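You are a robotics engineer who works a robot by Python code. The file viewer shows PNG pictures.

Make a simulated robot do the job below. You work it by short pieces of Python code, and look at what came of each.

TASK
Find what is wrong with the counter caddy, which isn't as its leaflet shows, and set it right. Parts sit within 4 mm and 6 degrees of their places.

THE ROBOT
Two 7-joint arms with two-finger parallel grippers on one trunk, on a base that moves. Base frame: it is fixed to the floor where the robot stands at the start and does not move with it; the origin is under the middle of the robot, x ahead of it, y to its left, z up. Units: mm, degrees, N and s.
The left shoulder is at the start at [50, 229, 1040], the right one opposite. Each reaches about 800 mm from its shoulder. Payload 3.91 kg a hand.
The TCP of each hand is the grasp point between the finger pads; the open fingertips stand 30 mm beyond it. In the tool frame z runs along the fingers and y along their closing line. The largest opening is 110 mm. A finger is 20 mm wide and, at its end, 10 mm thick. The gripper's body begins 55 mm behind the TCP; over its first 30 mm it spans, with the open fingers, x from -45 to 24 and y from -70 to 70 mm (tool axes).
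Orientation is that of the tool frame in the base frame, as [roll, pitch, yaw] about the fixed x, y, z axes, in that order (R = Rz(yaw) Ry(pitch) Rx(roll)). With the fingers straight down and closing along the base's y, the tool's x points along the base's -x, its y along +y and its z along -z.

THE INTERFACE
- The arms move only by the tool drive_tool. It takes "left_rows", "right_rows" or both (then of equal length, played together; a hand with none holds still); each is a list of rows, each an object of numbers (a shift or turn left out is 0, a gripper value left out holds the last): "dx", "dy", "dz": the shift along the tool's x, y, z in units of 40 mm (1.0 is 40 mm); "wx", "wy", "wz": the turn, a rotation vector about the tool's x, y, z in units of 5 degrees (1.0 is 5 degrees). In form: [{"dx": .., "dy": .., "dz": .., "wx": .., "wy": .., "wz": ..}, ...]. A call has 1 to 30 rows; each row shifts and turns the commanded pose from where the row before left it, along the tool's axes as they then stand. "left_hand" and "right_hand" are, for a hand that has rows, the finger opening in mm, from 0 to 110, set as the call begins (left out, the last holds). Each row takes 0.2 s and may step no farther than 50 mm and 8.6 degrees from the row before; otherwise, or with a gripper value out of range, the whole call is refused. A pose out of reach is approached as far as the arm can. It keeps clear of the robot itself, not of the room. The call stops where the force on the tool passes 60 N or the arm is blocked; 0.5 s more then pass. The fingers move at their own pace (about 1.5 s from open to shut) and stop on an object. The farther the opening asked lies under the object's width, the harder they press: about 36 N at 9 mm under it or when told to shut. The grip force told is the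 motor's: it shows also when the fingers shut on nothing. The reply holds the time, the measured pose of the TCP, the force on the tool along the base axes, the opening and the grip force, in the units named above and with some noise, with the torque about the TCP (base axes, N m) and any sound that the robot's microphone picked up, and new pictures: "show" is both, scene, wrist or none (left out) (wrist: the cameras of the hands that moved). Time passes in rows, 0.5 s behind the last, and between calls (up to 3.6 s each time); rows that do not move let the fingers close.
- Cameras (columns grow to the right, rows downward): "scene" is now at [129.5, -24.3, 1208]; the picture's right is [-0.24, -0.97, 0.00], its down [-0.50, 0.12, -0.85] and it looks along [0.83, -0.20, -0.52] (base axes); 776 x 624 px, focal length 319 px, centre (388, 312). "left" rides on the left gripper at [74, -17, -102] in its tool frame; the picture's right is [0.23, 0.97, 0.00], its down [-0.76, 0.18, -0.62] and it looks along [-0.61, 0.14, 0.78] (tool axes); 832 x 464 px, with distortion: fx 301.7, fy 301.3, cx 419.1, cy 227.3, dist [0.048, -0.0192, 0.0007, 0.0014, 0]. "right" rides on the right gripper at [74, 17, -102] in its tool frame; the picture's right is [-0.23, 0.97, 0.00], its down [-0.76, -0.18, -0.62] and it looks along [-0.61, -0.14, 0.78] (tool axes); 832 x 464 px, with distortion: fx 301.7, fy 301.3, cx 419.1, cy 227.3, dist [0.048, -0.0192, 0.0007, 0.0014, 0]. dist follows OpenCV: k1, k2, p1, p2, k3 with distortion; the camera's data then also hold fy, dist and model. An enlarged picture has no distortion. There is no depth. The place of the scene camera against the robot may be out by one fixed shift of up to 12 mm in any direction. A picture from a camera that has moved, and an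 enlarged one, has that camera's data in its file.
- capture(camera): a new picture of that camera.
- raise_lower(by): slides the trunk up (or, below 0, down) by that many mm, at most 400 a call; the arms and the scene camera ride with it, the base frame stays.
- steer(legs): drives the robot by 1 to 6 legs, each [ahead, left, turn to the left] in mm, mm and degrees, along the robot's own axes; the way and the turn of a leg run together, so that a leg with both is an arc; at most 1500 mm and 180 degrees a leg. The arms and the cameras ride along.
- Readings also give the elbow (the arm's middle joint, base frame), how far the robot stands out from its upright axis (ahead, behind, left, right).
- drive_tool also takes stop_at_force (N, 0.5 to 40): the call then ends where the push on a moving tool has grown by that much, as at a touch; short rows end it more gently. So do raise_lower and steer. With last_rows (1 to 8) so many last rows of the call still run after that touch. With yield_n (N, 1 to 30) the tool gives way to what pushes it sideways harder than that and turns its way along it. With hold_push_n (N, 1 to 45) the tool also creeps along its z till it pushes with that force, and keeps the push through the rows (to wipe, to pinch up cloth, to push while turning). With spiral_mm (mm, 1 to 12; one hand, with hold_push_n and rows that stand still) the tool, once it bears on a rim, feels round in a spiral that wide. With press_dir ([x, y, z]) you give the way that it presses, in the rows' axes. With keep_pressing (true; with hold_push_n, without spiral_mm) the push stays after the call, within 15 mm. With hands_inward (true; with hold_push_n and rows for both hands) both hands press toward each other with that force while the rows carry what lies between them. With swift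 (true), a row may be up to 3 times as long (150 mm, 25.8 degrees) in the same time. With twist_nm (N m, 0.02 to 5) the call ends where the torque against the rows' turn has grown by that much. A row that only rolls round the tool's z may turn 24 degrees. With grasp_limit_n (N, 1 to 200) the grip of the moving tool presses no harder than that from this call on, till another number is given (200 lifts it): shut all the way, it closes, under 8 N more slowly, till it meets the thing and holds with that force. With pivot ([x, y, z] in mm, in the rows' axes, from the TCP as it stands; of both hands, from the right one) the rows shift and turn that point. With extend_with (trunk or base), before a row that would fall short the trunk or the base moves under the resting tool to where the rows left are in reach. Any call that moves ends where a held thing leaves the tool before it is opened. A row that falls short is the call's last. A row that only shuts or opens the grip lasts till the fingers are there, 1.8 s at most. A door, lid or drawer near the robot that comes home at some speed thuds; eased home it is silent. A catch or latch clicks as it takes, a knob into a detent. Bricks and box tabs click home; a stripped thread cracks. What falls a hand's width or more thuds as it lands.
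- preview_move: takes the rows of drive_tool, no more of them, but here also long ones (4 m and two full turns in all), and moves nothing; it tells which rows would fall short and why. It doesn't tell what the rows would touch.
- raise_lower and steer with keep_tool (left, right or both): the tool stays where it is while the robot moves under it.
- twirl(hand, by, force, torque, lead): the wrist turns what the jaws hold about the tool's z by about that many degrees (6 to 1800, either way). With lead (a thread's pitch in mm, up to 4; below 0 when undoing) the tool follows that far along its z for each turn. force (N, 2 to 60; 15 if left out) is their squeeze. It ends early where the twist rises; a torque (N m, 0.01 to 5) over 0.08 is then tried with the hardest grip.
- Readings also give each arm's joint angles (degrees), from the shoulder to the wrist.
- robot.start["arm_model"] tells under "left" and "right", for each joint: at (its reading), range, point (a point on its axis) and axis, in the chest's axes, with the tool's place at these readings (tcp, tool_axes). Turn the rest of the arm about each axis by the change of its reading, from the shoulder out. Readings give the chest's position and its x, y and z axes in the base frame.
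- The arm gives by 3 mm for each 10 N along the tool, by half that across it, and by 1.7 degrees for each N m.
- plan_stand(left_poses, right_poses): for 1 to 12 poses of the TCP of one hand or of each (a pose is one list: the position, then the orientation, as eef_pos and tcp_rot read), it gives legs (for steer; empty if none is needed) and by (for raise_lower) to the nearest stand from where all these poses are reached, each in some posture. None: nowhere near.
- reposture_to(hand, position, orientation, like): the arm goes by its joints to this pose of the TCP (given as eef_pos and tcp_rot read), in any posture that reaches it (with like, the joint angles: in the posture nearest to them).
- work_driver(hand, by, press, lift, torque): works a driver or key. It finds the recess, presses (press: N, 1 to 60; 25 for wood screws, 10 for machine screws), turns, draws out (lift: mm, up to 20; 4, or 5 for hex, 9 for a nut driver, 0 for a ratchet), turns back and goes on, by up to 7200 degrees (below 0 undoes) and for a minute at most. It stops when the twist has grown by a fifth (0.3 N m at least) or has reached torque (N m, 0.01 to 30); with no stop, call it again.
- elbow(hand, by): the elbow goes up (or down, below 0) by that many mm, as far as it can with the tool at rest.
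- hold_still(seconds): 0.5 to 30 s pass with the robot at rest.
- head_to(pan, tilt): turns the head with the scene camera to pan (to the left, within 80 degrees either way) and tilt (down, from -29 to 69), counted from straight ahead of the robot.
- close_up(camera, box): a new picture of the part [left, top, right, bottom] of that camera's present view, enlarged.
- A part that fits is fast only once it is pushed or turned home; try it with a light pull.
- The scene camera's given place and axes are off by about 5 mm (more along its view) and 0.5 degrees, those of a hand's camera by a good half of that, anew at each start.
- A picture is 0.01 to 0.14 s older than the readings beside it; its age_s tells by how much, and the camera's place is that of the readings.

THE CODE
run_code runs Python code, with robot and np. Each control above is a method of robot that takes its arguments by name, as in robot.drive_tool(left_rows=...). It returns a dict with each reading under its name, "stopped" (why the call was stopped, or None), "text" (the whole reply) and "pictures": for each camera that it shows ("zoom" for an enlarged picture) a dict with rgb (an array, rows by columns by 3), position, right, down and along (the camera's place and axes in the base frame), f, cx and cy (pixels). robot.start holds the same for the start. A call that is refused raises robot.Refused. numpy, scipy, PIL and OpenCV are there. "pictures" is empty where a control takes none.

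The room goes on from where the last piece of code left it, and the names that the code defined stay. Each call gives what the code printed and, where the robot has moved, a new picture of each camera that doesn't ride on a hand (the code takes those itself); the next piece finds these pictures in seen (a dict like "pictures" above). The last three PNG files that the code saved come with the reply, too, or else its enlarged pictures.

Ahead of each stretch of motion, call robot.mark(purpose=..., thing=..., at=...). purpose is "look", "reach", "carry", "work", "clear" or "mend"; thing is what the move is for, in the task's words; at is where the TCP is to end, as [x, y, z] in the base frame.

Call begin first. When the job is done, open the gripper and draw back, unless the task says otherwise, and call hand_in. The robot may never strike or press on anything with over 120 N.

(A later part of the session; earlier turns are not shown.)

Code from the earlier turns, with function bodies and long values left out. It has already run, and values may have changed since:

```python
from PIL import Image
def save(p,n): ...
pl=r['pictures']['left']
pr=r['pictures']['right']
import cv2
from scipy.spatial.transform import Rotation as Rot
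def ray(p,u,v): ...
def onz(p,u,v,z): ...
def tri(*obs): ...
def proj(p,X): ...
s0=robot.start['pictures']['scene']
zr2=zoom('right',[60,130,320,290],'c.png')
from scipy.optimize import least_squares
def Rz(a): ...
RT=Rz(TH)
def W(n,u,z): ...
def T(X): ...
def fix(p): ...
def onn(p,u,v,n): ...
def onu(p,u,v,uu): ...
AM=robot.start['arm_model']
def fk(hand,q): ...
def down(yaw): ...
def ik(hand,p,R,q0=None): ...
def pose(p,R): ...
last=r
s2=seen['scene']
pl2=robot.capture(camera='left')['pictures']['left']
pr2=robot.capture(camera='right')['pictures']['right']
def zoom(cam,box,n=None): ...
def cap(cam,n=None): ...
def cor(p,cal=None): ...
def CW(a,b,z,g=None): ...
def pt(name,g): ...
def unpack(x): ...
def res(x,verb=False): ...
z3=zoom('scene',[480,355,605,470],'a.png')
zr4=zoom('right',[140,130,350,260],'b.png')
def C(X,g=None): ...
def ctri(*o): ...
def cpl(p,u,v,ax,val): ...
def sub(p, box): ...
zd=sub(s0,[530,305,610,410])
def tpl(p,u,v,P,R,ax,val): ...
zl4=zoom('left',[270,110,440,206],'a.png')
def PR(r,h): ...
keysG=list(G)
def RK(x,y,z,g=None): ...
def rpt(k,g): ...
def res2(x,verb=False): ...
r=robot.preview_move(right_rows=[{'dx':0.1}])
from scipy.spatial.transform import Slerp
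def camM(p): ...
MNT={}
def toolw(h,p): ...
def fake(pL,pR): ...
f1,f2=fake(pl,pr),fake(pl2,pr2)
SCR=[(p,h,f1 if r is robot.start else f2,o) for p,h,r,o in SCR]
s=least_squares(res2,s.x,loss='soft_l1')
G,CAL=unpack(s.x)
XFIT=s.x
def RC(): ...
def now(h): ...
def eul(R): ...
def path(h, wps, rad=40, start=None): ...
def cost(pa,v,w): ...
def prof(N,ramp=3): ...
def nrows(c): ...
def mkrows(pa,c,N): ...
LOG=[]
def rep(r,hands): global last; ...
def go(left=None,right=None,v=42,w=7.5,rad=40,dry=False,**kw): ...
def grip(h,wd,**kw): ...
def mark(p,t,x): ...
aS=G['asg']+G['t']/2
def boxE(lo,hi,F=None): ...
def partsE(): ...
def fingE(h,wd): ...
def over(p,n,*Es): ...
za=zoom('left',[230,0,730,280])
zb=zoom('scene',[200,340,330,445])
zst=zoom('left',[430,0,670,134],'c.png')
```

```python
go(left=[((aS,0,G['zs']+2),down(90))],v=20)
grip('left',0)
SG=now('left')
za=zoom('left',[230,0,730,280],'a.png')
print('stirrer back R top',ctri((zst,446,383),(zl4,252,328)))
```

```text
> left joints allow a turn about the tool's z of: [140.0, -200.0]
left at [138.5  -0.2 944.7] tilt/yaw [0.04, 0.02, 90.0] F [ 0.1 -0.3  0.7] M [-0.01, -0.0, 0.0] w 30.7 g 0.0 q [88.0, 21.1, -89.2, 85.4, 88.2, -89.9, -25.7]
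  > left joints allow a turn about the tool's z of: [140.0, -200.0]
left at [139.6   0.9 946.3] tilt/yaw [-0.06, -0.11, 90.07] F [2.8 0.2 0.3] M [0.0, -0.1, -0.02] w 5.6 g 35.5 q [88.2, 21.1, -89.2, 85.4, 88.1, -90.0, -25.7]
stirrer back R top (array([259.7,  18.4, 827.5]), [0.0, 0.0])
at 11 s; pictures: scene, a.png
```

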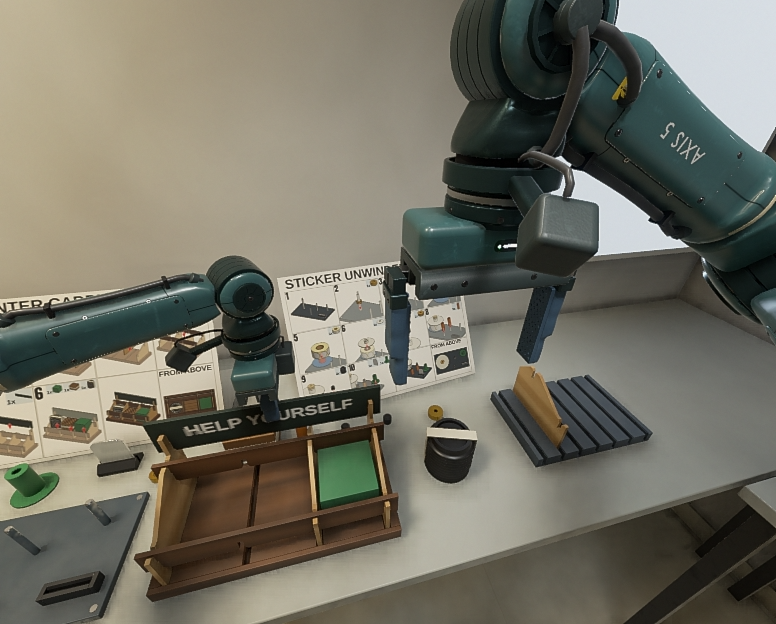

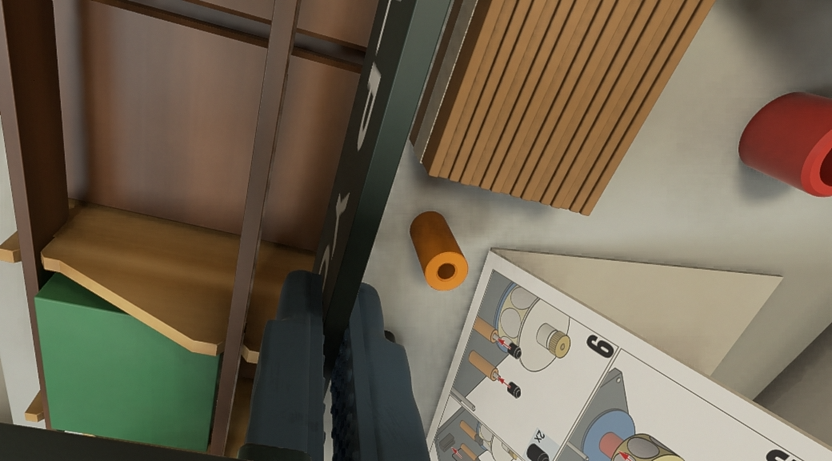

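```python
CMD={'left':(np.array([138.3,-0.5,945.2]),down(90))}
Pn,Rn=now('right'); print(Pn,C(last['right_eef_pos']),eul(Rn))
CMD['right']=((Pn+C(last['right_eef_pos'])+np.array([-33.3,-205.6,1154.8]))/3,Rn)
def go(left=None,right=None,v=42,w=7.5,rad=40,dry=False,still=0,**kw):
    wp={h:x for h,x in(('left',left),('right',right)) if x}
    pas={h:path(h,x,rad,CMD[h]) for h,x in wp.items()}
    cs={h:cost(pas[h],v,w) for h in pas}; N=max(nrows(c) for c in cs.values())
    rows={h+'_rows':mkrows(pas[h],cs[h],N)+[{}]*still for h in pas}
    assert N+still<=30,N
    t=robot.preview_move(**rows)['text']
    if dry or 'every row is in reach' not in t:
        print('PREVIEW',N,t)
        if dry: return None
        raise RuntimeError('not in reach')
    r=robot.drive_tool(**rows,**kw); rep(r,list(pas))
    for h in wp:
        if r['stopped']:
            P,R=now(h); Q=pas[h][0]; i=np.argmin(np.linalg.norm(Q-(P+C(r[h+'_eef_pos']))/2,axis=1)); CMD[h]=(Q[i],pas[h][2](pas[h][1][i]).as_matrix())
        else: CMD[h]=(np.array(wp[h][-1][0],float),wp[h][-1][1])
        print('  cmd',CMD[h][0],'read',C(r[h+'_eef_pos']))
    return r
mark('carry','sign of the counter caddy',(140.3,-0.5,995))
go(left=[((140.3,-0.5,948),down(90)),((140.3,-0.5,995),down(90))],v=12,rad=1,stop_at_force=12)
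zb=zoom('scene',[120,340,420,600],'a.png')
```

```text
[ -33.2 -205.4 1154.9] [ -34.6 -206.7 1154.2] [  -0.     0.1 -179.9]
  > left joints allow a turn about the tool's z of: [140.0, -200.0]
left at [141.2   0.9 995.8] tilt/yaw [0.09, -0.03, 89.92] F [ 0.  -0.2 -1.2] M [0.0, -0.02, -0.01] w 5.6 g 36.2 q [92.2, 20.8, -85.8, 84.5, 91.5, -95.1, -26.1]
  cmd [140.3  -0.5 995. ] read [141.   -0.4 997.2]
at 14 s; pictures: scene, a.png
```

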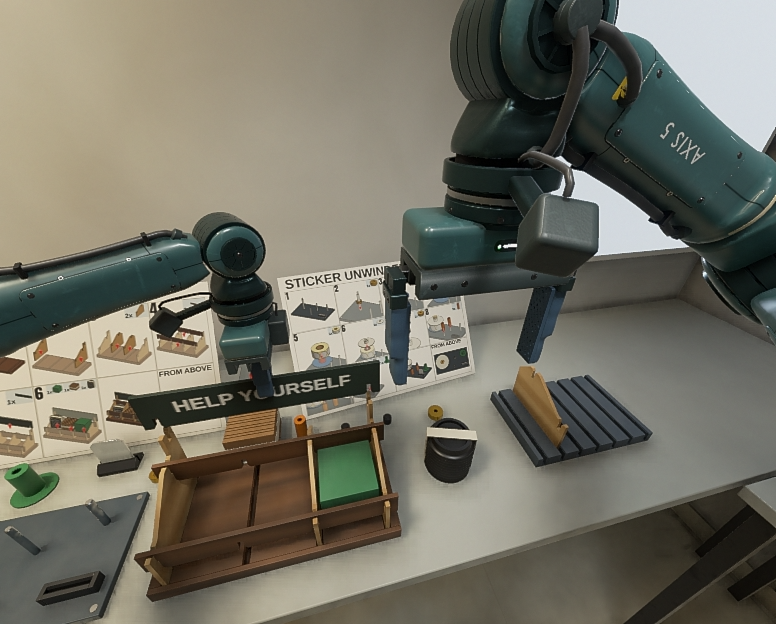

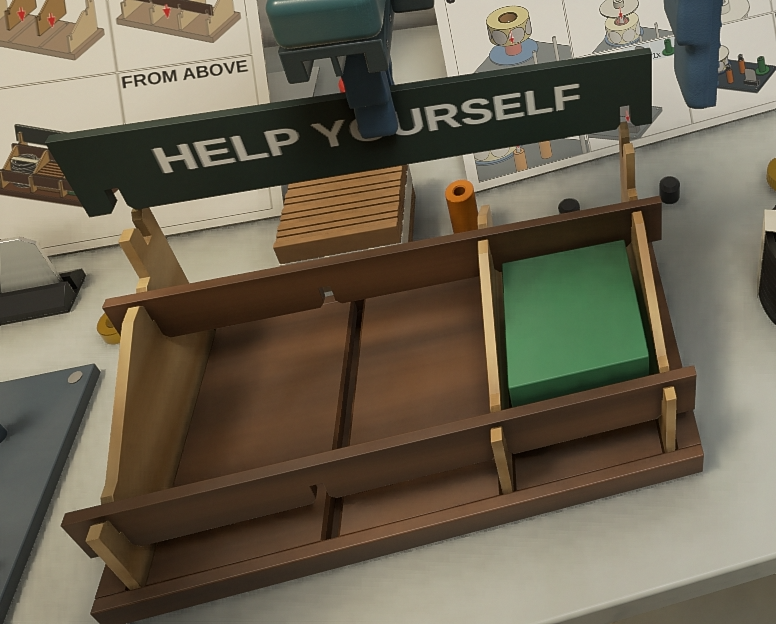

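```python
aF=G['af']+G['t']/2; aB=G['ab']+G['t']/2
zst2=zoom('scene',[205,395,305,465])
mark('reach','front rail of the counter caddy',(aF,0,G['zf']+13))
go(left=[((125,320,1010),down(90))],right=[((aF,0,G['zf']+130),down(90)),((aF,0,G['zf']+50),down(90))],right_hand=22,rad=70)
za=zoom('right',[160,0,660,280]); over(za,'a.png',partsE()[:24],fingE('right',22))
zb=zoom('scene',[120,380,420,620]); over(zb,'b.png',partsE()[:24],fingE('right',22))
save(zst2,'c.png')
```

```text
> left joints allow a turn about the tool's z of: [100.0, -230.0]
  > right joints allow a turn about the tool's z of: [170.0, -170.0]
left at [ 126.5  322.1 1011.2] tilt/yaw [-0.01, 0.1, 90.06] F [ 0.2  0.7 -1.3] M [0.0, -0.01, 0.0] w 5.6 g 36.0 q [93.5, 63.1, -84.8, 89.5, 91.5, -98.3, -63.5]
right at [ 23.   -1.9 897.9] tilt/yaw [-0.02, -0.12, 89.85] F [0.7 0.  1.2] M [-0.0, -0.01, -0.04] w 22.4 g 0.0 q [94.1, 4.0, -104.7, 95.9, -87.3, 75.2, 1.2]
  cmd [ 125.  320. 1010.] read [ 126.3  321.9 1011.6]
  cmd [ 19.4   0.  896.9] read [ 18.9  -2.7 897.6]
at 18 s; pictures: scene, a.png, b.png, c.png
```

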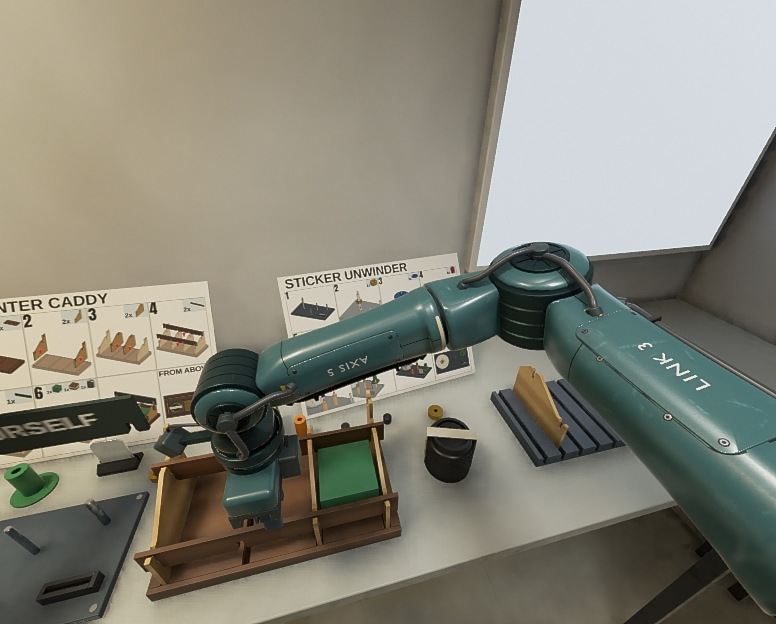

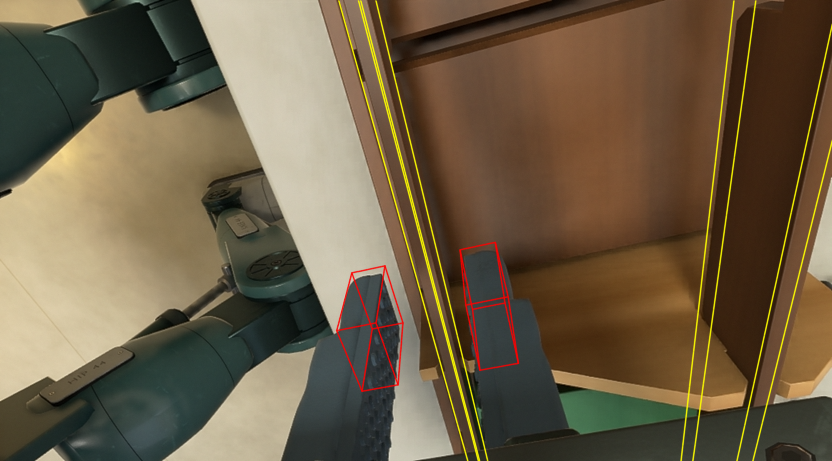

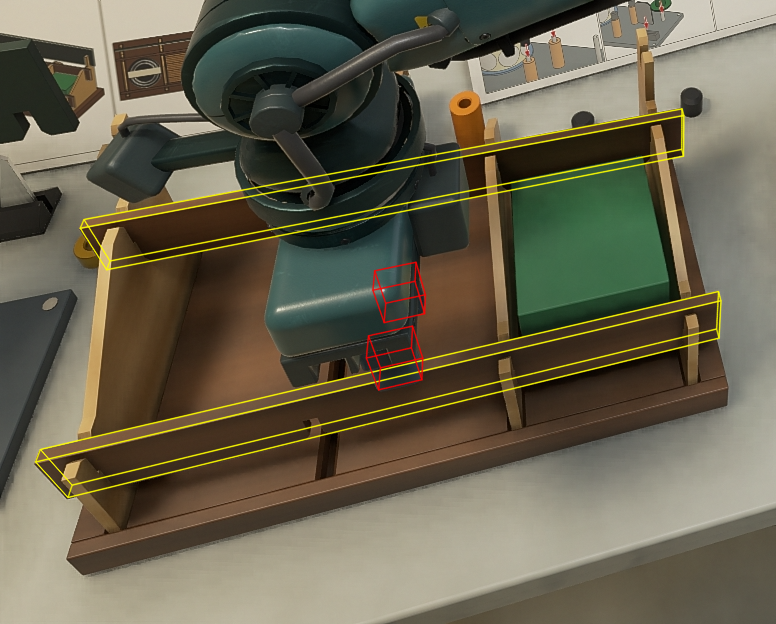

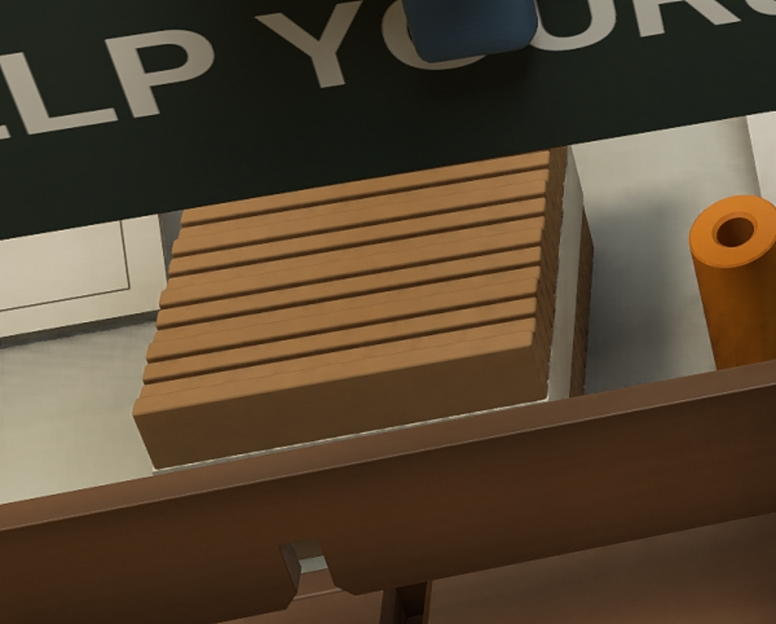

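```python
print(now('right')[0],za['position'],za['age_s'])
za=zoom('right',[300,0,500,112],'a.png'); print(za['position'])
za2=zoom('right',[330,120,530,232],'b.png')
def setpose(p,h,P,R):
    q=dict(p); Rw=RC()@R; q['position']=CW(*P)+Rw@MNT[h][0]; q['right'],q['down'],q['along']=(Rw@MNT[h][1]).T; return q
zz=zoom('right',[160,0,760,336]); over(setpose(zz,'right',*CMD['right']),'c.png',partsE()[:24])
```

```text
[ 23.   -1.9 897.9] [ 698.8   82.1 1000.2] 0.048
[ 698.8   82.1 1000.2]
at 18 s; pictures: a.png, b.png, c.png
```

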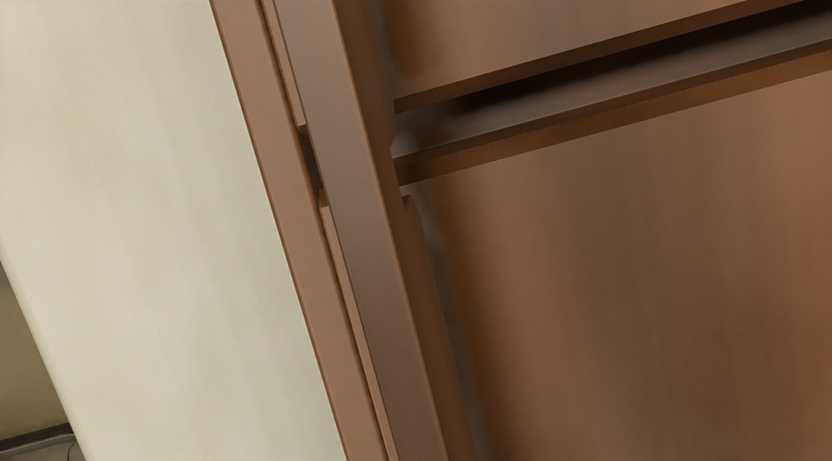

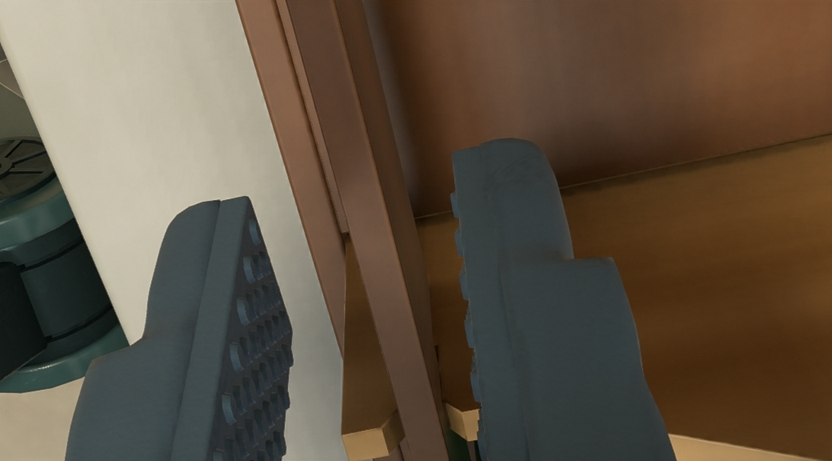

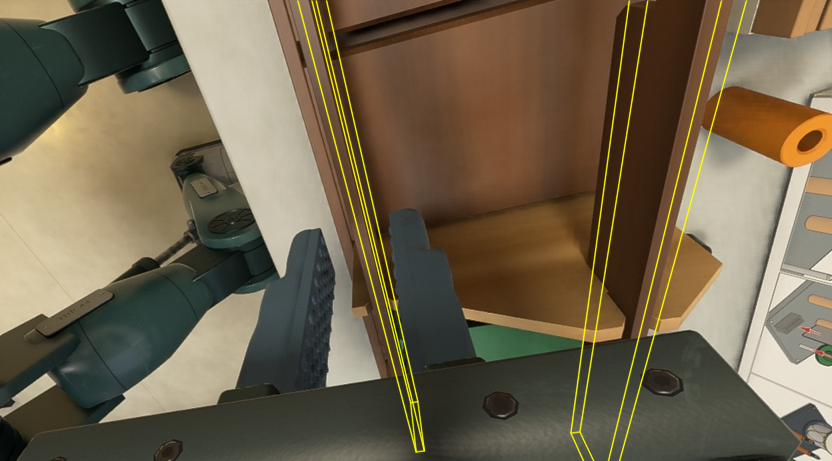

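```python
V1=dict(zz=zz,za=za,za2=za2,cmd=CMD['right'])
go(right=[((aF,0,858),down(90))],v=18)
zg=zoom('right',[330,120,530,232],'b.png')
zz=zoom('right',[160,0,832,376]); over(setpose(zz,'right',*CMD['right']),'c.png',partsE()[:24])
zb=zoom('scene',[220,490,320,570],'a.png')
```

```text
> right joints allow a turn about the tool's z of: [170.0, -170.0]
right at [ 23.4  -1.8 857.2] tilt/yaw [-0.03, 0.0, 89.87] F [ 0.  -1.3 -0.4] M [-0.02, -0.04, -0.02] w 22.4 g 0.0 q [90.1, 2.9, -108.0, 93.7, -91.1, 72.1, 1.2]
  cmd [ 19.4   0.  858. ] read [ 19.9  -1.  857.5]
at 19 s; pictures: scene, b.png, c.png, a.png
```

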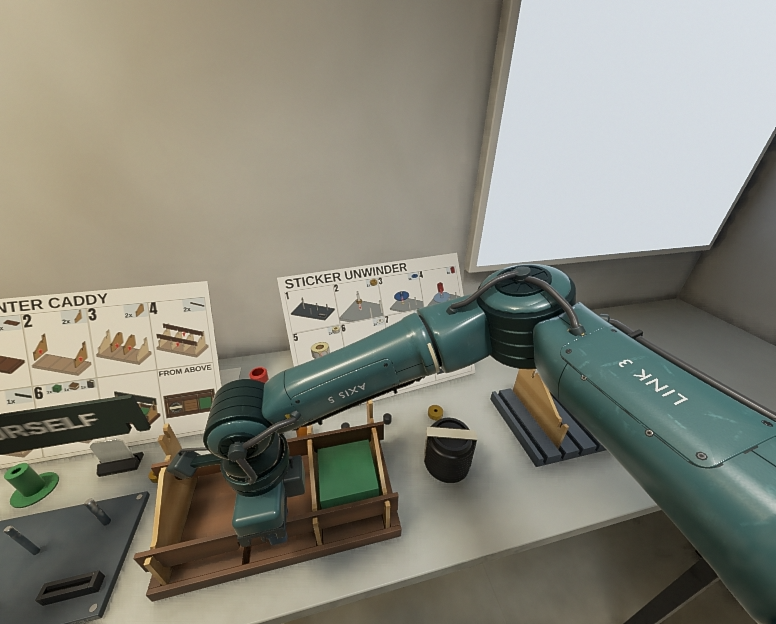

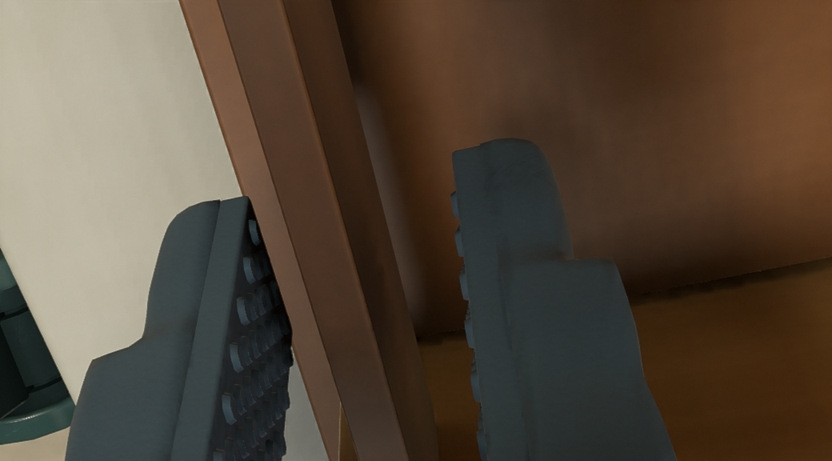

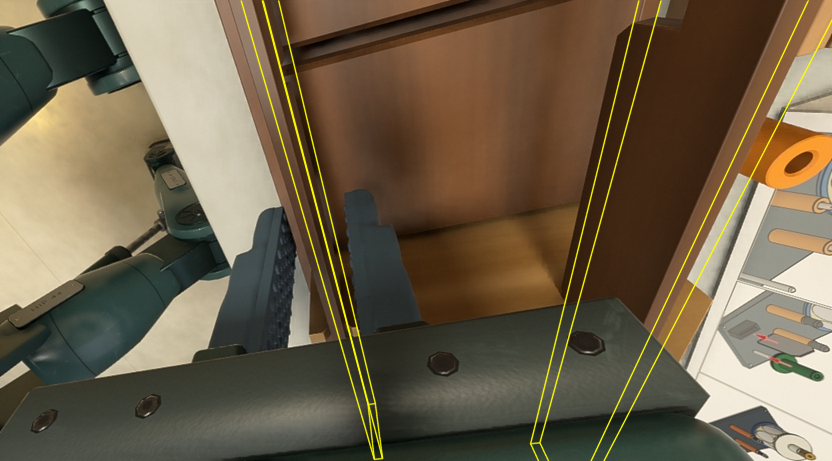

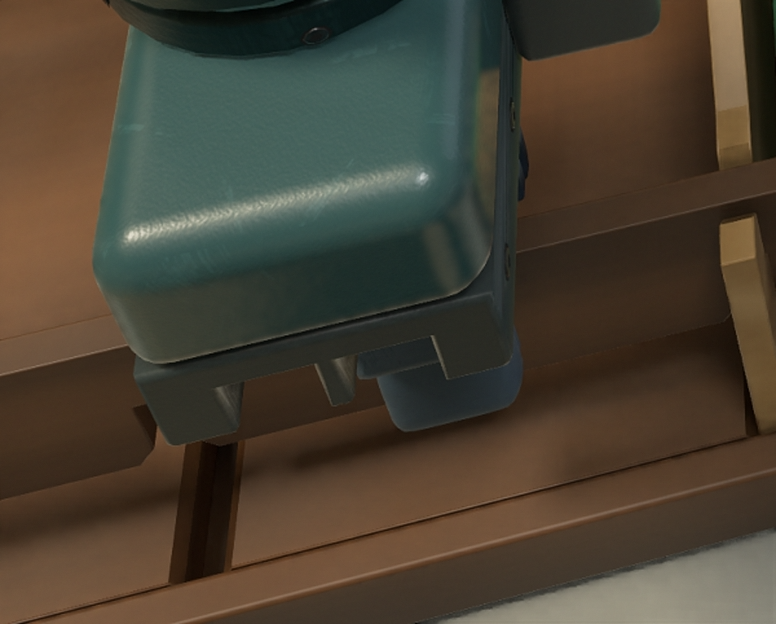

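```python
WS={}
old={'left':[(pl,robot.start['left_eef_pos']),(pl,[440.8,191.3,1011]),(pl2,[768.9,110.3,1120.6]),(pl2,[768.5,111,1120.9])],'right':[(pr,robot.start['right_eef_pos']),(pr,[321.1,-145.2,1044.1]),(pr2,[497.2,-123,1154.2]),(pr2,[498,-121,1153.9])]}
MNT0=dict(MNT)
for h in old:
    A=[];b=[]
    for p,e in old[h]:
        P,R=toolw(h,p); A.append(np.c_[np.eye(3),R]); b.append(p['position']-np.array(e))
    R=RC()@down(90)
    for hh,d in LOG:
        if hh==h: A.append(np.c_[np.eye(3),R]); b.append(R@(MNT0[h][0]-d))
    A.append(np.c_[np.zeros((3,3)),np.eye(3)]*2); b.append(2*np.array([74,17 if h=='right' else -17,-102.]))
    x=np.linalg.lstsq(np.vstack(A),np.concatenate(b),rcond=None)[0]; print(h,x,(np.vstack(A)@x-np.concatenate(b)).reshape(-1,3))
    WS[h]=x[:3]; MNT[h]=(x[3:],MNT0[h][1])
def toolw(h,p):
    R=camM(p)@MNT[h][1].T; return np.array(p['position'])-WS[h]-R@MNT[h][0],R
def setpose(p,h,P,R):
    q=dict(p); Rw=RC()@R; q['position']=CW(*P)+Rw@MNT[h][0]+WS[h]; q['right'],q['down'],q['along']=(Rw@MNT[h][1]).T; return q
def cor(p,cal=None):
    cal=cal or CAL; c=cal[p['cam']]; M=camM(p)
    M2=M@Rot.from_rotvec(np.radians(c[3:])).as_matrix()
    q=dict(p); q['position']=np.array(p['position'])+M@c[:3]+(cal['sw'] if p['cam']=='scene' else -WS[p['cam']]); q['right'],q['down'],q['along']=M2.T
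    return q
def unpack(x):
    g=dict(zip(keysG,x[:len(keysG)])); y=x[len(keysG):]
    return g,dict(scene=y[:6],left=y[6:12],right=y[12:18],sw=y[18:21])
f1,f2=fake(pl,pr),fake(pl2,pr2)
SCR=[(p,h,f2 if i<4 else f1,o) for i,(p,h,r,o) in enumerate(SCR)]
LOBS=[(V1['zz'],[('b','tf',706,0),('b','tf',624,338),('b','tb',728,0),('b','tb',641,335)]),
(V1['za'],[('f','tf',273,0),('f','tf',398,461),('f','tb',331,0),('f','tb',445,461)]),
(V1['za2'],[('f','tf',287,0),('f','tf',410,461),('f','tb',333,0),('f','tb',445,461)]),
(zg,[('f','tf',217,0),('f','tf',359,461),('f','tb',282,0),('f','tb',407,461)]),
(zz,[('b','tf',786,0),('b','tf',641,325),('b','tb',814,0),('b','tb',655,339)])]
def res3(x,verb=False):
    g,cal=unpack(x); out=list(res2(x,verb))+list(cal['sw']/8)+list(cal['scene'][:3]/4)
    for p,o in LOBS:
        q=cor(p,cal)
        for part,e,u,v in o:
            A,B=pt(part+'L'+e,g),pt(part+'R'+e,g); oo,d=ray(q,u,v); n=np.cross(B-A,d); n/=np.linalg.norm(n); out.append((A-oo)@n/0.8)
            if verb: print(part,e,round(out[-1]*.8,1),end='; ')
    return np.array(out)
CMDW={h:(CW(*CMD[h][0]),RC()@CMD[h][1]) for h in CMD}; SIGNW=(CW(140.3,-0.5,945.2),RC()@down(90))
s=least_squares(res3,np.r_[XFIT,0,0,0],loss='soft_l1'); G,CAL=unpack(s.x); XFIT=s.x; res3(s.x,True)
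print(s.cost,{k:round(float(G[k]),1) for k in keysG}); print(CAL)
CMD={h:(C(CMDW[h][0]),RC().T@CMDW[h][1]) for h in CMD}; SIGN=(C(SIGNW[0]),RC().T@SIGNW[1])
print(CMD['right'][0],eul(CMD['right'][1]),now('right')[0],CMD['left'][0],now('left')[0],SIGN[0])
```

```text
left [   0.3   -0.7    1.5   73.6  -17.  -102. ] [[ 0.4 -0.3 -0.3]
 [-0.9 -0.9 -0.3]
 [ 0.2  0.1  0.1]
 [-0.2  0.8  0.4]
 [-0.8  0.6 -1.4]
 [ 0.8  0.  -0.2]
 [ 0.3 -0.1  0.5]
 [-0.1 -0.7  1.1]
 [ 0.5  0.4  0.1]
 [-0.8 -0.  -0. ]]
right [   1.2   -2.     0.4   74.1   17.  -102. ] [[ 0.4 -0.2  0.7]
 [ 0.3 -0.3  0.2]
 [-0.6 -0.4 -0.4]
 [ 0.2  1.6 -0.7]
 [-0.9 -0.9 -0.1]
 [ 0.5  0.3  0.4]
 [ 0.2 -0.1 -0. ]]
scene {'BRbf': (0.3, 0.7), 'BRtf': (-4.2, 1.0), 'BLtf': (0.8, -0.5), 'BLbf': (0.7, -0.4), 'fRtf': (-1.0, 0.7), 'fLtf': (0.6, -0.8), 'fRbf': (0.6, 0.1), 'bLtf': (-0.7, -1.4), 'sLtf': (-0.0, -1.5), 'sLtb': (0.1, 0.1)}
scene {'BRbf': (1.0, 2.0), 'BRtf': (-1.3, 1.6), 'BLtf': (0.9, -1.1), 'BLbf': (-0.4, 0.7), 'fLtf': (0.4, -0.5), 'fRtf': (-1.5, 0.0), 'bLtf': (-0.9, 1.0), 'sLtf': (0.9, -0.1)}
scene {'BLtf': (-0.5, 1.1), 'BLbf': (0.2, -0.4), 'BRtf': (-1.0, -0.3), 'BRbf': (-0.2, -0.0), 'fLtf': (-0.1, 0.0), 'fLtb': (0.6, -0.7), 'fRtf': (0.6, -0.4), 'fRtb': (0.2, -0.8), 'bLtf': (-0.0, 0.6), 'bLtb': (0.6, 0.8), 'bRtf': (-0.3, 0.4), 'bRtb': (-0.2, -0.4), 'sLtf': (-0.3, 0.1), 'sLtb': (-0.3, 1.2), 'sRtf': (0.1, 2.0), 'sRtb': (0.3, 0.9), 'sLbf': (-0.3, 0.2), 'sRbf': (0.3, 0.3)}
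left {'BRbf': (0.9, -1.0), 'BRtf': (-0.4, -0.2), 'fRtf': (0.3, -2.3), 'fRbf': (-0.5, -1.1), 'bRtf': (0.2, -3.8), 'sRbf': (-0.5, -0.7)}
left {'bRtf': (0.1, 1.7), 'bRtb': (-0.5, 0.5), 'sRtf': (0.3, 1.2), 'sRtb': (-0.8, 0.3)}
left {'bLtf': (1.0, -0.5), 'bLtb': (-0.3, -1.0), 'sLtf': (0.1, 2.3), 'sLtb': (-1.5, -0.3), 'fLtf': (-0.1, -0.1), 'fLtb': (-0.3, 0.0), 'sLbf': (0.6, 0.2), 'bLbf': (0.9, -0.1)}
right {'BRbf': (-1.4, 0.4), 'fRtf': (3.2, -1.5)}
right {'BRbf': (-0.1, 0.6), 'BLtf': (0.6, 1.3), 'fRtf': (2.0, 1.3), 'fRtb': (1.3, 0.9), 'fLtf': (0.1, 0.7), 'fLtb': (-0.1, -0.3), 'bRtf': (0.7, -0.4), 'bRtb': (-0.3, 0.4), 'bLtf': (-0.2, 0.1), 'bLtb': (0.1, -0.3), 'sLtf': (0.2, -1.2), 'sLtb': (-0.4, 0.2), 'sRtf': (1.0, -1.0), 'sRtb': (-0.1, -0.4), 'sRbf': (0.0, -0.1)}
left left -1 [-0.  0.  0.]
left left -2 [0.  0.  0.1]
left left 2 [-0.   0.  -0.1]
left left 1 [ 0.1  0.1 -0.1]
right right -1 [-0.   0.1  0.1]
right right -2 [ 0.  -0.1 -0.1]
right right 2 [ 0.1 -0.2  0.1]
right right 1 [ 0.  -0.1  0.1]
scene right 1 [-0.4  0.3 -0.6]
scene right 2 [-0.4  0.1 -0.7]
scene left -1 [ 0.  -0.1  0.1]
scene left -2 [-0.  -0.1  0.1]
scene left 2 [-0.1 -0.2  0.1]
left left -1 [-0.  0.  0.]
left left -2 [0.  0.  0.1]
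left left 2 [-0.   0.  -0.1]
left left 1 [ 0.1  0.1 -0.1]
right right -1 [-0.   0.1  0.1]
right right -2 [ 0.  -0.1 -0.1]
right right 2 [ 0.1 -0.2  0.1]
right right 1 [ 0.  -0.1  0.1]
scene right 1 [ 0. -0.  0.]
scene right 2 [ 0.1 -0.1  0.1]
scene right -2 [ 0.2 -0.3 -0.1]
scene {'FLb': (-1.3, 0.4), 'BLb': (1.0, -0.9), 'BLt': (-0.1, 0.9), 'FLt': (1.4, -0.6)}
right {'FLb': (0.9, -1.7), 'BLb': (-0.1, 0.3), 'BLt': (0.0, 0.1), 'FLt': (-1.9, 0.3), 'FRb': (-2.8, -0.3), 'FRt': (0.1, -1.0), 'BRt': (0.5, -1.2)}
scene {'FLb': (-0.5, -1.4)}
scene {'FRb': (0.6, -2.2), 'FRt': (0.6, -0.3), 'BRt': (-0.4, 0.3)}
right {'FRb': (-0.6, 0.7), 'FRt': (-0.3, 1.2), 'BRt': (0.8, 0.9)}
scene {'FRb': (-1.2, 0.3), 'FRt': (-0.4, 0.6), 'BRt': (0.3, 0.4)}
b tf -0.8; b tf 1.2; b tb -0.3; b tb 0.6; f tf -0.1; f tf 0.1; f tb -0.4; f tb -0.1; f tf -0.2; f tf 0.4; f tb -0.5; f tb 0.2; f tf -0.0; f tf 0.0; f tb -0.5; f tb -0.2; b tf -0.0; b tf 0.4; b tb 0.6; b tb 0.1; 48.7117169945726 {'n': 520.1, 'u': 353.8, 'yaw': 0.6, 'zt': 761.7, 'Wb': 169.3, 'Hb': 22.1, 'Wr': 167.6, 'af': 17.2, 't': 5.3, 'zf': 845.0, 'hr': 39.3, 'ab': 111.6, 'zb': 884.7, 'asg': 139.6, 'zs': 941.6, 'hs': 60.2, 'sx': 23.9, 'sy1': 46.0, 'sy2': 25.2, 'sz': -64.6, 'ra': 52.4, 'rb': -440.9, 'ryaw': 0.1, 'rW': 255.2, 'rD': 169.3, 'rH': 23.1}
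{'scene': array([ 1.5, -1.6,  5.9, -0.4,  0.1, -0.6]), 'left': array([-1.7, -2.3, -3.2,  0.2, -0.2,  0.1]), 'right': array([ 0.3,  0.4,  0.6, -0. ,  0.2, -0.1]), 'sw': array([-4.7,  0.3, -3.1])}
[ 22.4  -0.3 858. ] [-0.   0.  90.1] [ 22.5  -1.8 857.1] [ 127.6  319.8 1010. ] [ 128.7  320.8 1011.5] [143.2  -0.6 945.2]
at 19 s; pictures: none, as the robot has not moved
```

```python
aF=G['af']+G['t']/2; aB=G['ab']+G['t']/2; aS=G['asg']+G['t']/2
go(right=[((aF,0.3,858),down(90))],v=18,right_hand=0,still=3)
FR=CMD['right']
zFR=zoom('right',[160,0,832,376],'b.png'); zFRs=zoom('scene',[120,380,420,620])
```

```text
> right joints allow a turn about the tool's z of: [170.0, -170.0]
right at [ 21.1  -0.5 858. ] tilt/yaw [0.02, -0.13, 90.03] F [ 0.2 -0.2  0.4] M [0.02, 0.03, -0.02] w 5.0 g 36.0 q [90.1, 2.8, -108.0, 94.1, -91.2, 72.1, 1.6]
  cmd [ 19.8   0.3 858. ] read [ 21.3   0.1 857.8]
at 20 s; pictures: scene, b.png
```

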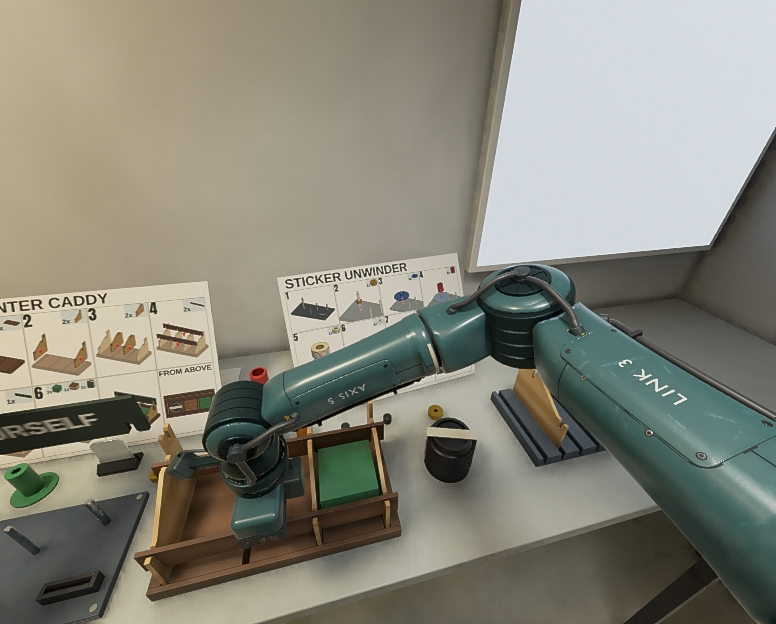

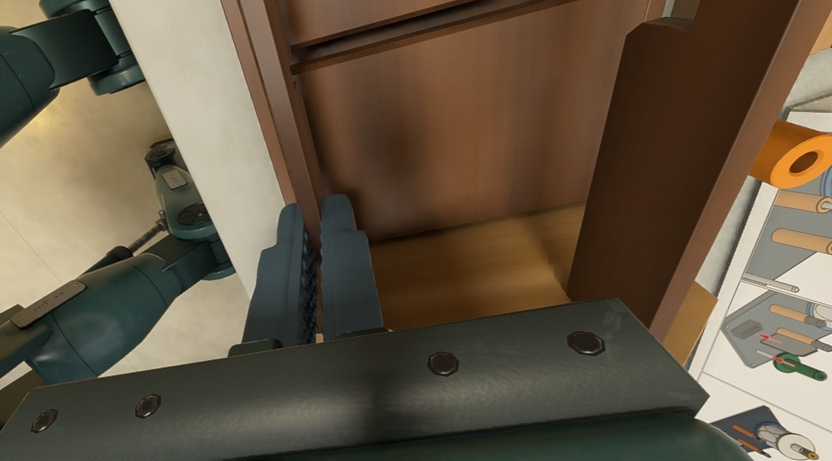

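```python
mark('carry','front rail of the counter caddy',(aF,0,905))
go(right=[((aF,0.3,900),down(90))],v=12,stop_at_force=10)
zb=zoom('scene',[120,380,420,620],'a.png')
zt_=G['zt']+G['rH']
print('zr2 front',[cpl(zr2,*uv,2,zt_)[:2] for uv in [(132,100),(158,105),(228,123),(252,128),(319,144),(343,149),(408,164),(431,169),(493,183),(515,188),(575,202),(596,207)]])
print('z3 front',[cpl(z3,*uv,2,zt_)[:2] for uv in [(386,573),(411,567),(484,547),(508,541),(579,525),(602,518),(671,501),(694,496),(762,480)]])
print('z3 back',[cpl(z3,*uv,2,zt_)[:2] for uv in [(130,204),(153,199),(212,189),(446,146),(468,141),(522,132),(543,128),(596,119),(616,114)]])
print('div',ctri((z3,513,404),(zr4,445,174),(zd,396,417)),ctri((z3,526,400),(zr4,433,177),(zd,417,420)),ctri((z3,262,70),(zd,326,91)),ctri((z3,372,123),(zd,379,122)),ctri((z3,384,121),(zd,399,124)))
```

```text
> right joints allow a turn about the tool's z of: [170.0, -170.0]
right at [ 20.3  -0.4 899.8] tilt/yaw [0.07, -0.12, 90.16] F [-0.4  0.9 -0.9] M [0.02, 0.04, -0.02] w 5.0 g 35.9 q [94.0, 3.8, -104.3, 96.0, -87.4, 75.6, 1.6]
  cmd [ 19.8   0.3 900. ] read [ 20.8  -0.5 900.4]
zr2 front [array([  51.5, -686.9]), array([  50.9, -676.5]), array([  52.1, -648.7]), array([  51.9, -638.8]), array([  52.3, -611. ]), array([  52. , -600.8]), array([  52.1, -572.8]), array([  52. , -562.7]), array([  51.9, -535.1]), array([  51.9, -525.2]), array([  52.1, -497.6]), array([  52.3, -487.8])]
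z3 front [array([  52. , -448.1]), array([  52. , -457.7]), array([  52.9, -486.7]), array([  53. , -496.2]), array([  52.8, -524.3]), array([  53.3, -534. ]), array([  53.6, -562.4]), array([  53.5, -571.8]), array([  53.5, -600.3])]
z3 back [array([ 221.9, -449. ]), array([ 222.4, -459.9]), array([ 222. , -487.1]), array([ 222.5, -600.4]), array([ 223. , -611.8]), array([ 222.6, -638.8]), array([ 222.8, -649.6]), array([ 222.5, -676.7]), array([ 223.2, -687.7])]
div (array([  68.1, -490.6,  838.9]), [0.4, 0.4, 0.2]) (array([  68.2, -496. ,  839.2]), [0.2, 0.4, 0.2]) (array([ 217.3, -489.8,  854.3]), [0.0, 0.0]) (array([ 158.2, -489.6,  880.2]), [0.4, 0.4]) (array([ 158.6, -495. ,  880. ]), [0.1, 0.1])
at 22 s; pictures: scene, a.png
```

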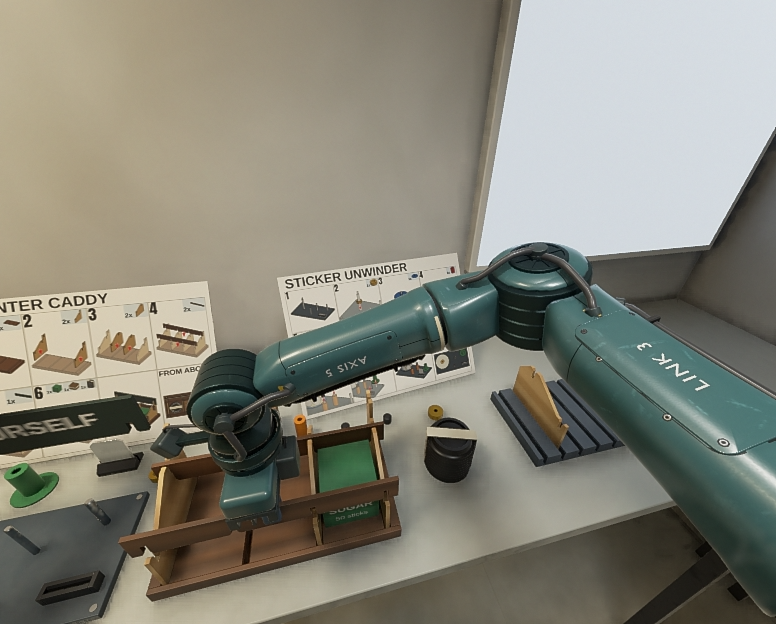

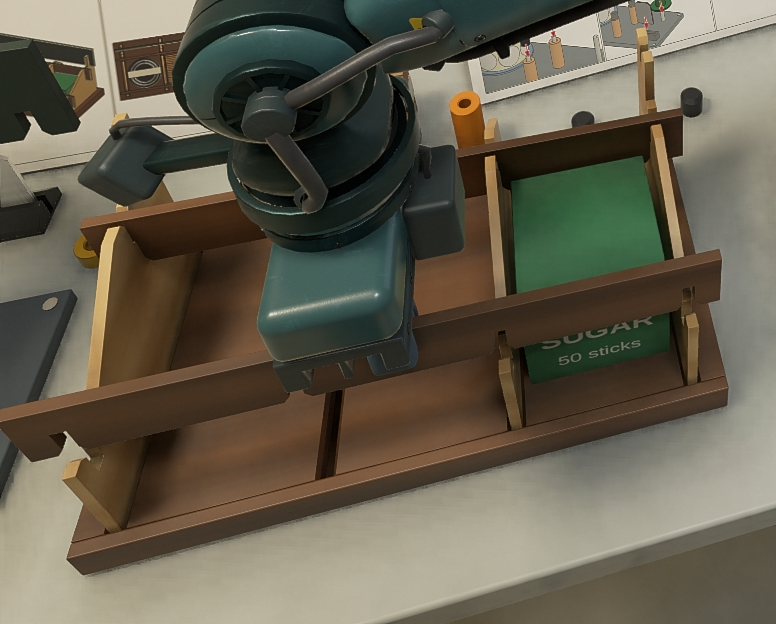

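```python
print('leaflet TL',ctri((s0,362,196),(s2,277,280)),'BR',ctri((s0,525,329),(s2,475,375)))
aR=135; bF=-605.8; bB=-567.8
mark('carry','front rail of the counter caddy',(aR,bF,818))
go(right=[((aF,-20,995),down(90)),((60,-330,1000),down(45)),((aR,bF,975),down(0)),((aR,bF,852),down(0))],rad=[60,150,45],v=46)
def rackE():
    E=[];z=G['zt']+G['rH']
    for b in(-492.3,-530,bB,bF,-643.7):
        for d in(-5,5): E.append((CW(52.3,b+d,z),CW(222,b+d,z)))
    return E
def railE(h,dz=13):
    P,R=toolw(h,cap(h)); return boxE((-167.6,-2.6,dz),(167.6,2.6,dz+39.3),lambda x:P+R@x)
zz=zoom('right',[160,0,832,376],'a.png'); over(zz,'b.png',rackE(),railE('right'))
zb=zoom('scene',[480,330,690,500]); over(zb,'c.png',rackE(),railE('right'))
```

```text
leaflet TL (array([ 388.2,   -9.1, 1029.4]), [1.6, 1.6]) BR (array([ 308.9, -448.7,  761.8]), [2.5, 2.5])
  > right joints allow a turn about the tool's z of: [180.0, -160.0]
right at [ 132.8 -606.7  853.9] tilt/yaw [0.14, -0.22, 0.16] F [ 0.5  0.5 -0.1] M [0.02, 0.02, -0.02] w 5.0 g 36.4 q [87.6, 63.9, -108.5, 59.8, -80.0, 71.5, -5.7]
  cmd [ 135.  -605.8  852. ] read [ 133.8 -606.5  852.5]
at 27 s; pictures: scene, a.png, b.png, c.png
```

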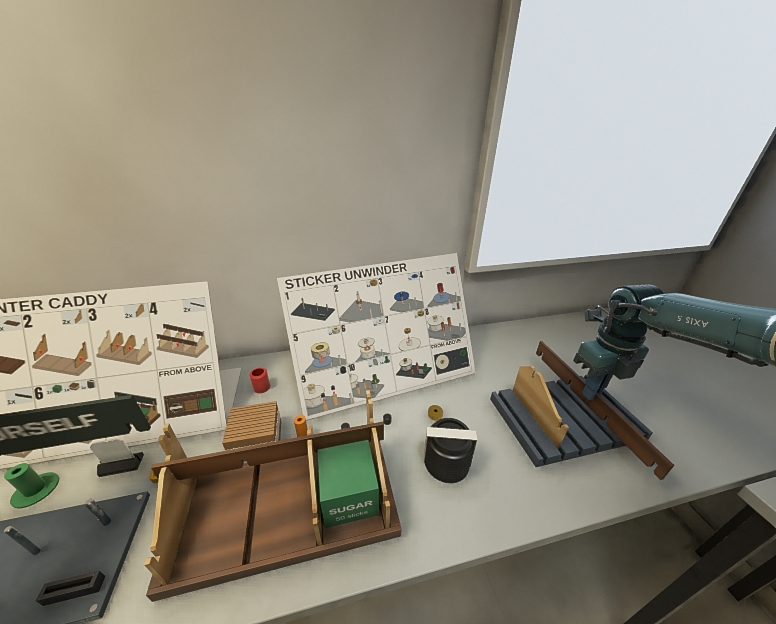

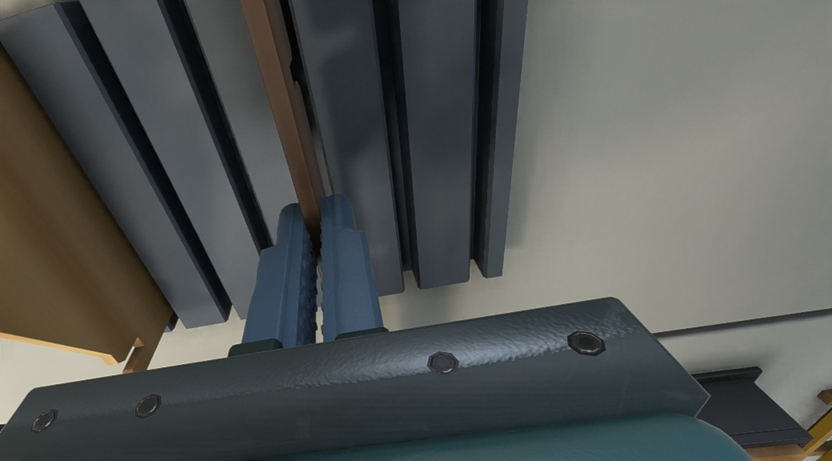

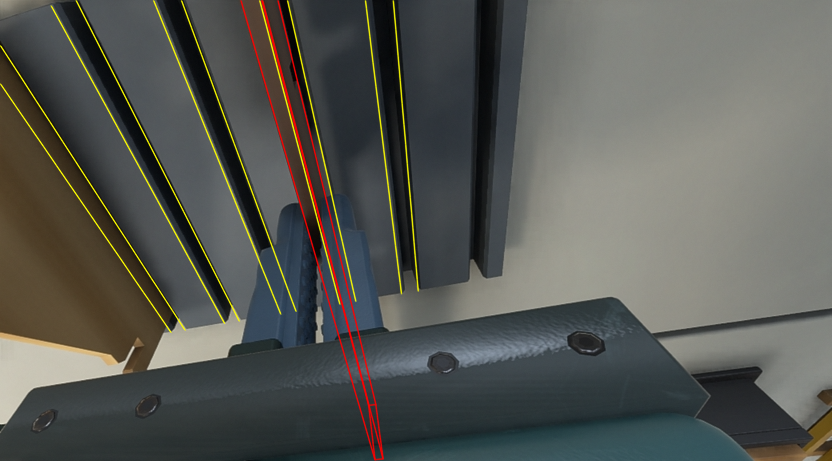

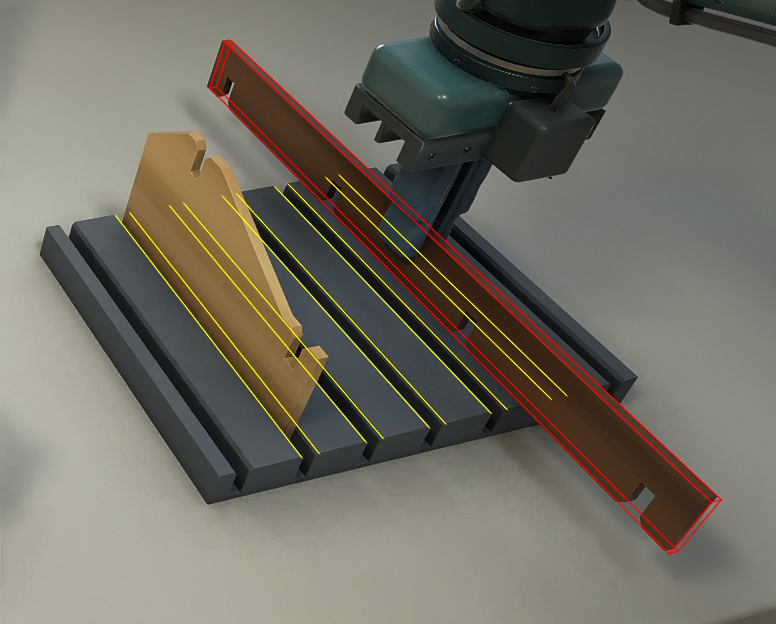

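```python
zst3=zoom('scene',[205,385,305,465])
go(right=[((aR,bF,815),down(0))],v=12,stop_at_force=4)
zb=zoom('scene',[540,370,660,470],'c.png')
```

```text
> right joints allow a turn about the tool's z of: [180.0, -160.0]
right at [ 132.5 -605.6  816.7] tilt/yaw [0.11, -0.02, 0.24] F [ 0.4 -0.8  1.3] M [-0.01, 0.08, -0.01] w 5.0 g 36.0 q [82.3, 61.4, -108.2, 55.9, -78.3, 67.4, -7.3]
  cmd [ 135.  -605.8  815. ] read [ 134.6 -607.   816.9]
at 29 s; pictures: scene, c.png
```

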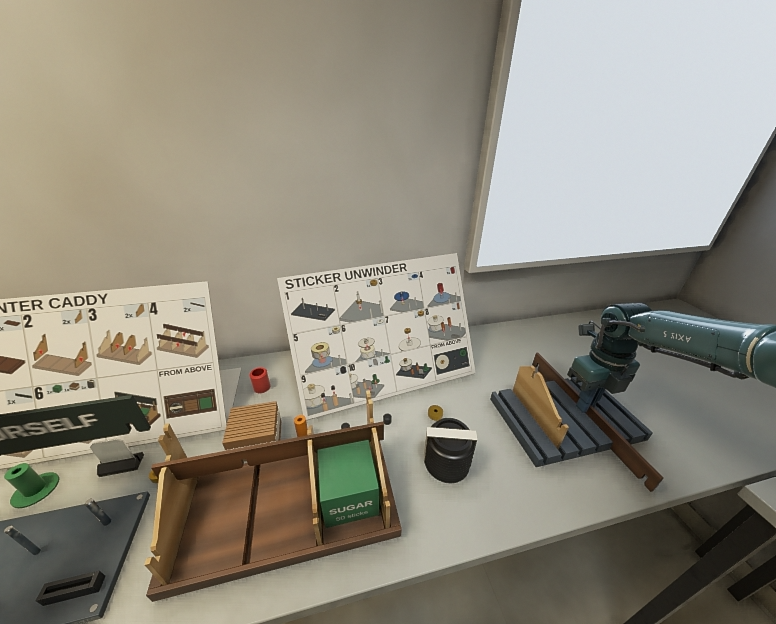

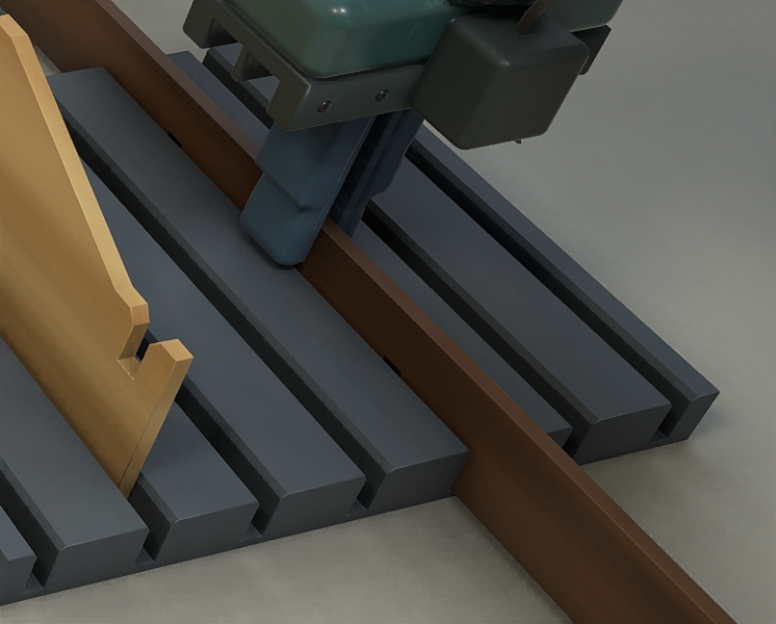

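```python
FRR=CMD['right']
mark('clear','front rail of the counter caddy',(aR,bF,815))
grip('right',22)
zFR2=zoom('right',[160,0,832,376])
mark('reach','back rail of the counter caddy',(aB,0,897.7))
go(right=[((aR,bF,950),down(0)),((90,-300,990),down(50)),((aB,0.3,985),down(90)),((aB,0.3,930),down(90))],rad=[50,150,40],v=46)
zz=zoom('right',[160,0,832,376]); over(zz,'a.png',partsE()[12:24],fingE('right',22))
zb=zoom('scene',[120,380,420,620]); over(zb,'b.png',partsE()[12:24],fingE('right',22))
```

```text
> right joints allow a turn about the tool's z of: [180.0, -160.0]
right at [ 132.9 -606.4  816.4] tilt/yaw [0.07, -0.01, 0.15] F [ 0.7 -0.3  0.1] M [-0.03, 0.04, 0.01] w 21.6 g 0.1 q [82.2, 61.3, -108.3, 55.9, -78.3, 67.3, -7.3]
  > right joints allow a turn about the tool's z of: [190.0, -150.0]
right at [113.3   0.4 930.2] tilt/yaw [0.2, -0.29, 90.09] F [-0.5  0.5 -0.7] M [0.03, 0.01, -0.03] w 21.6 g 0.0 q [94.0, 1.3, -100.4, 75.4, -83.8, 80.8, -16.7]
  cmd [114.3   0.3 930. ] read [114.1   1.3 930.3]
at 34 s; pictures: scene, a.png, b.png
```

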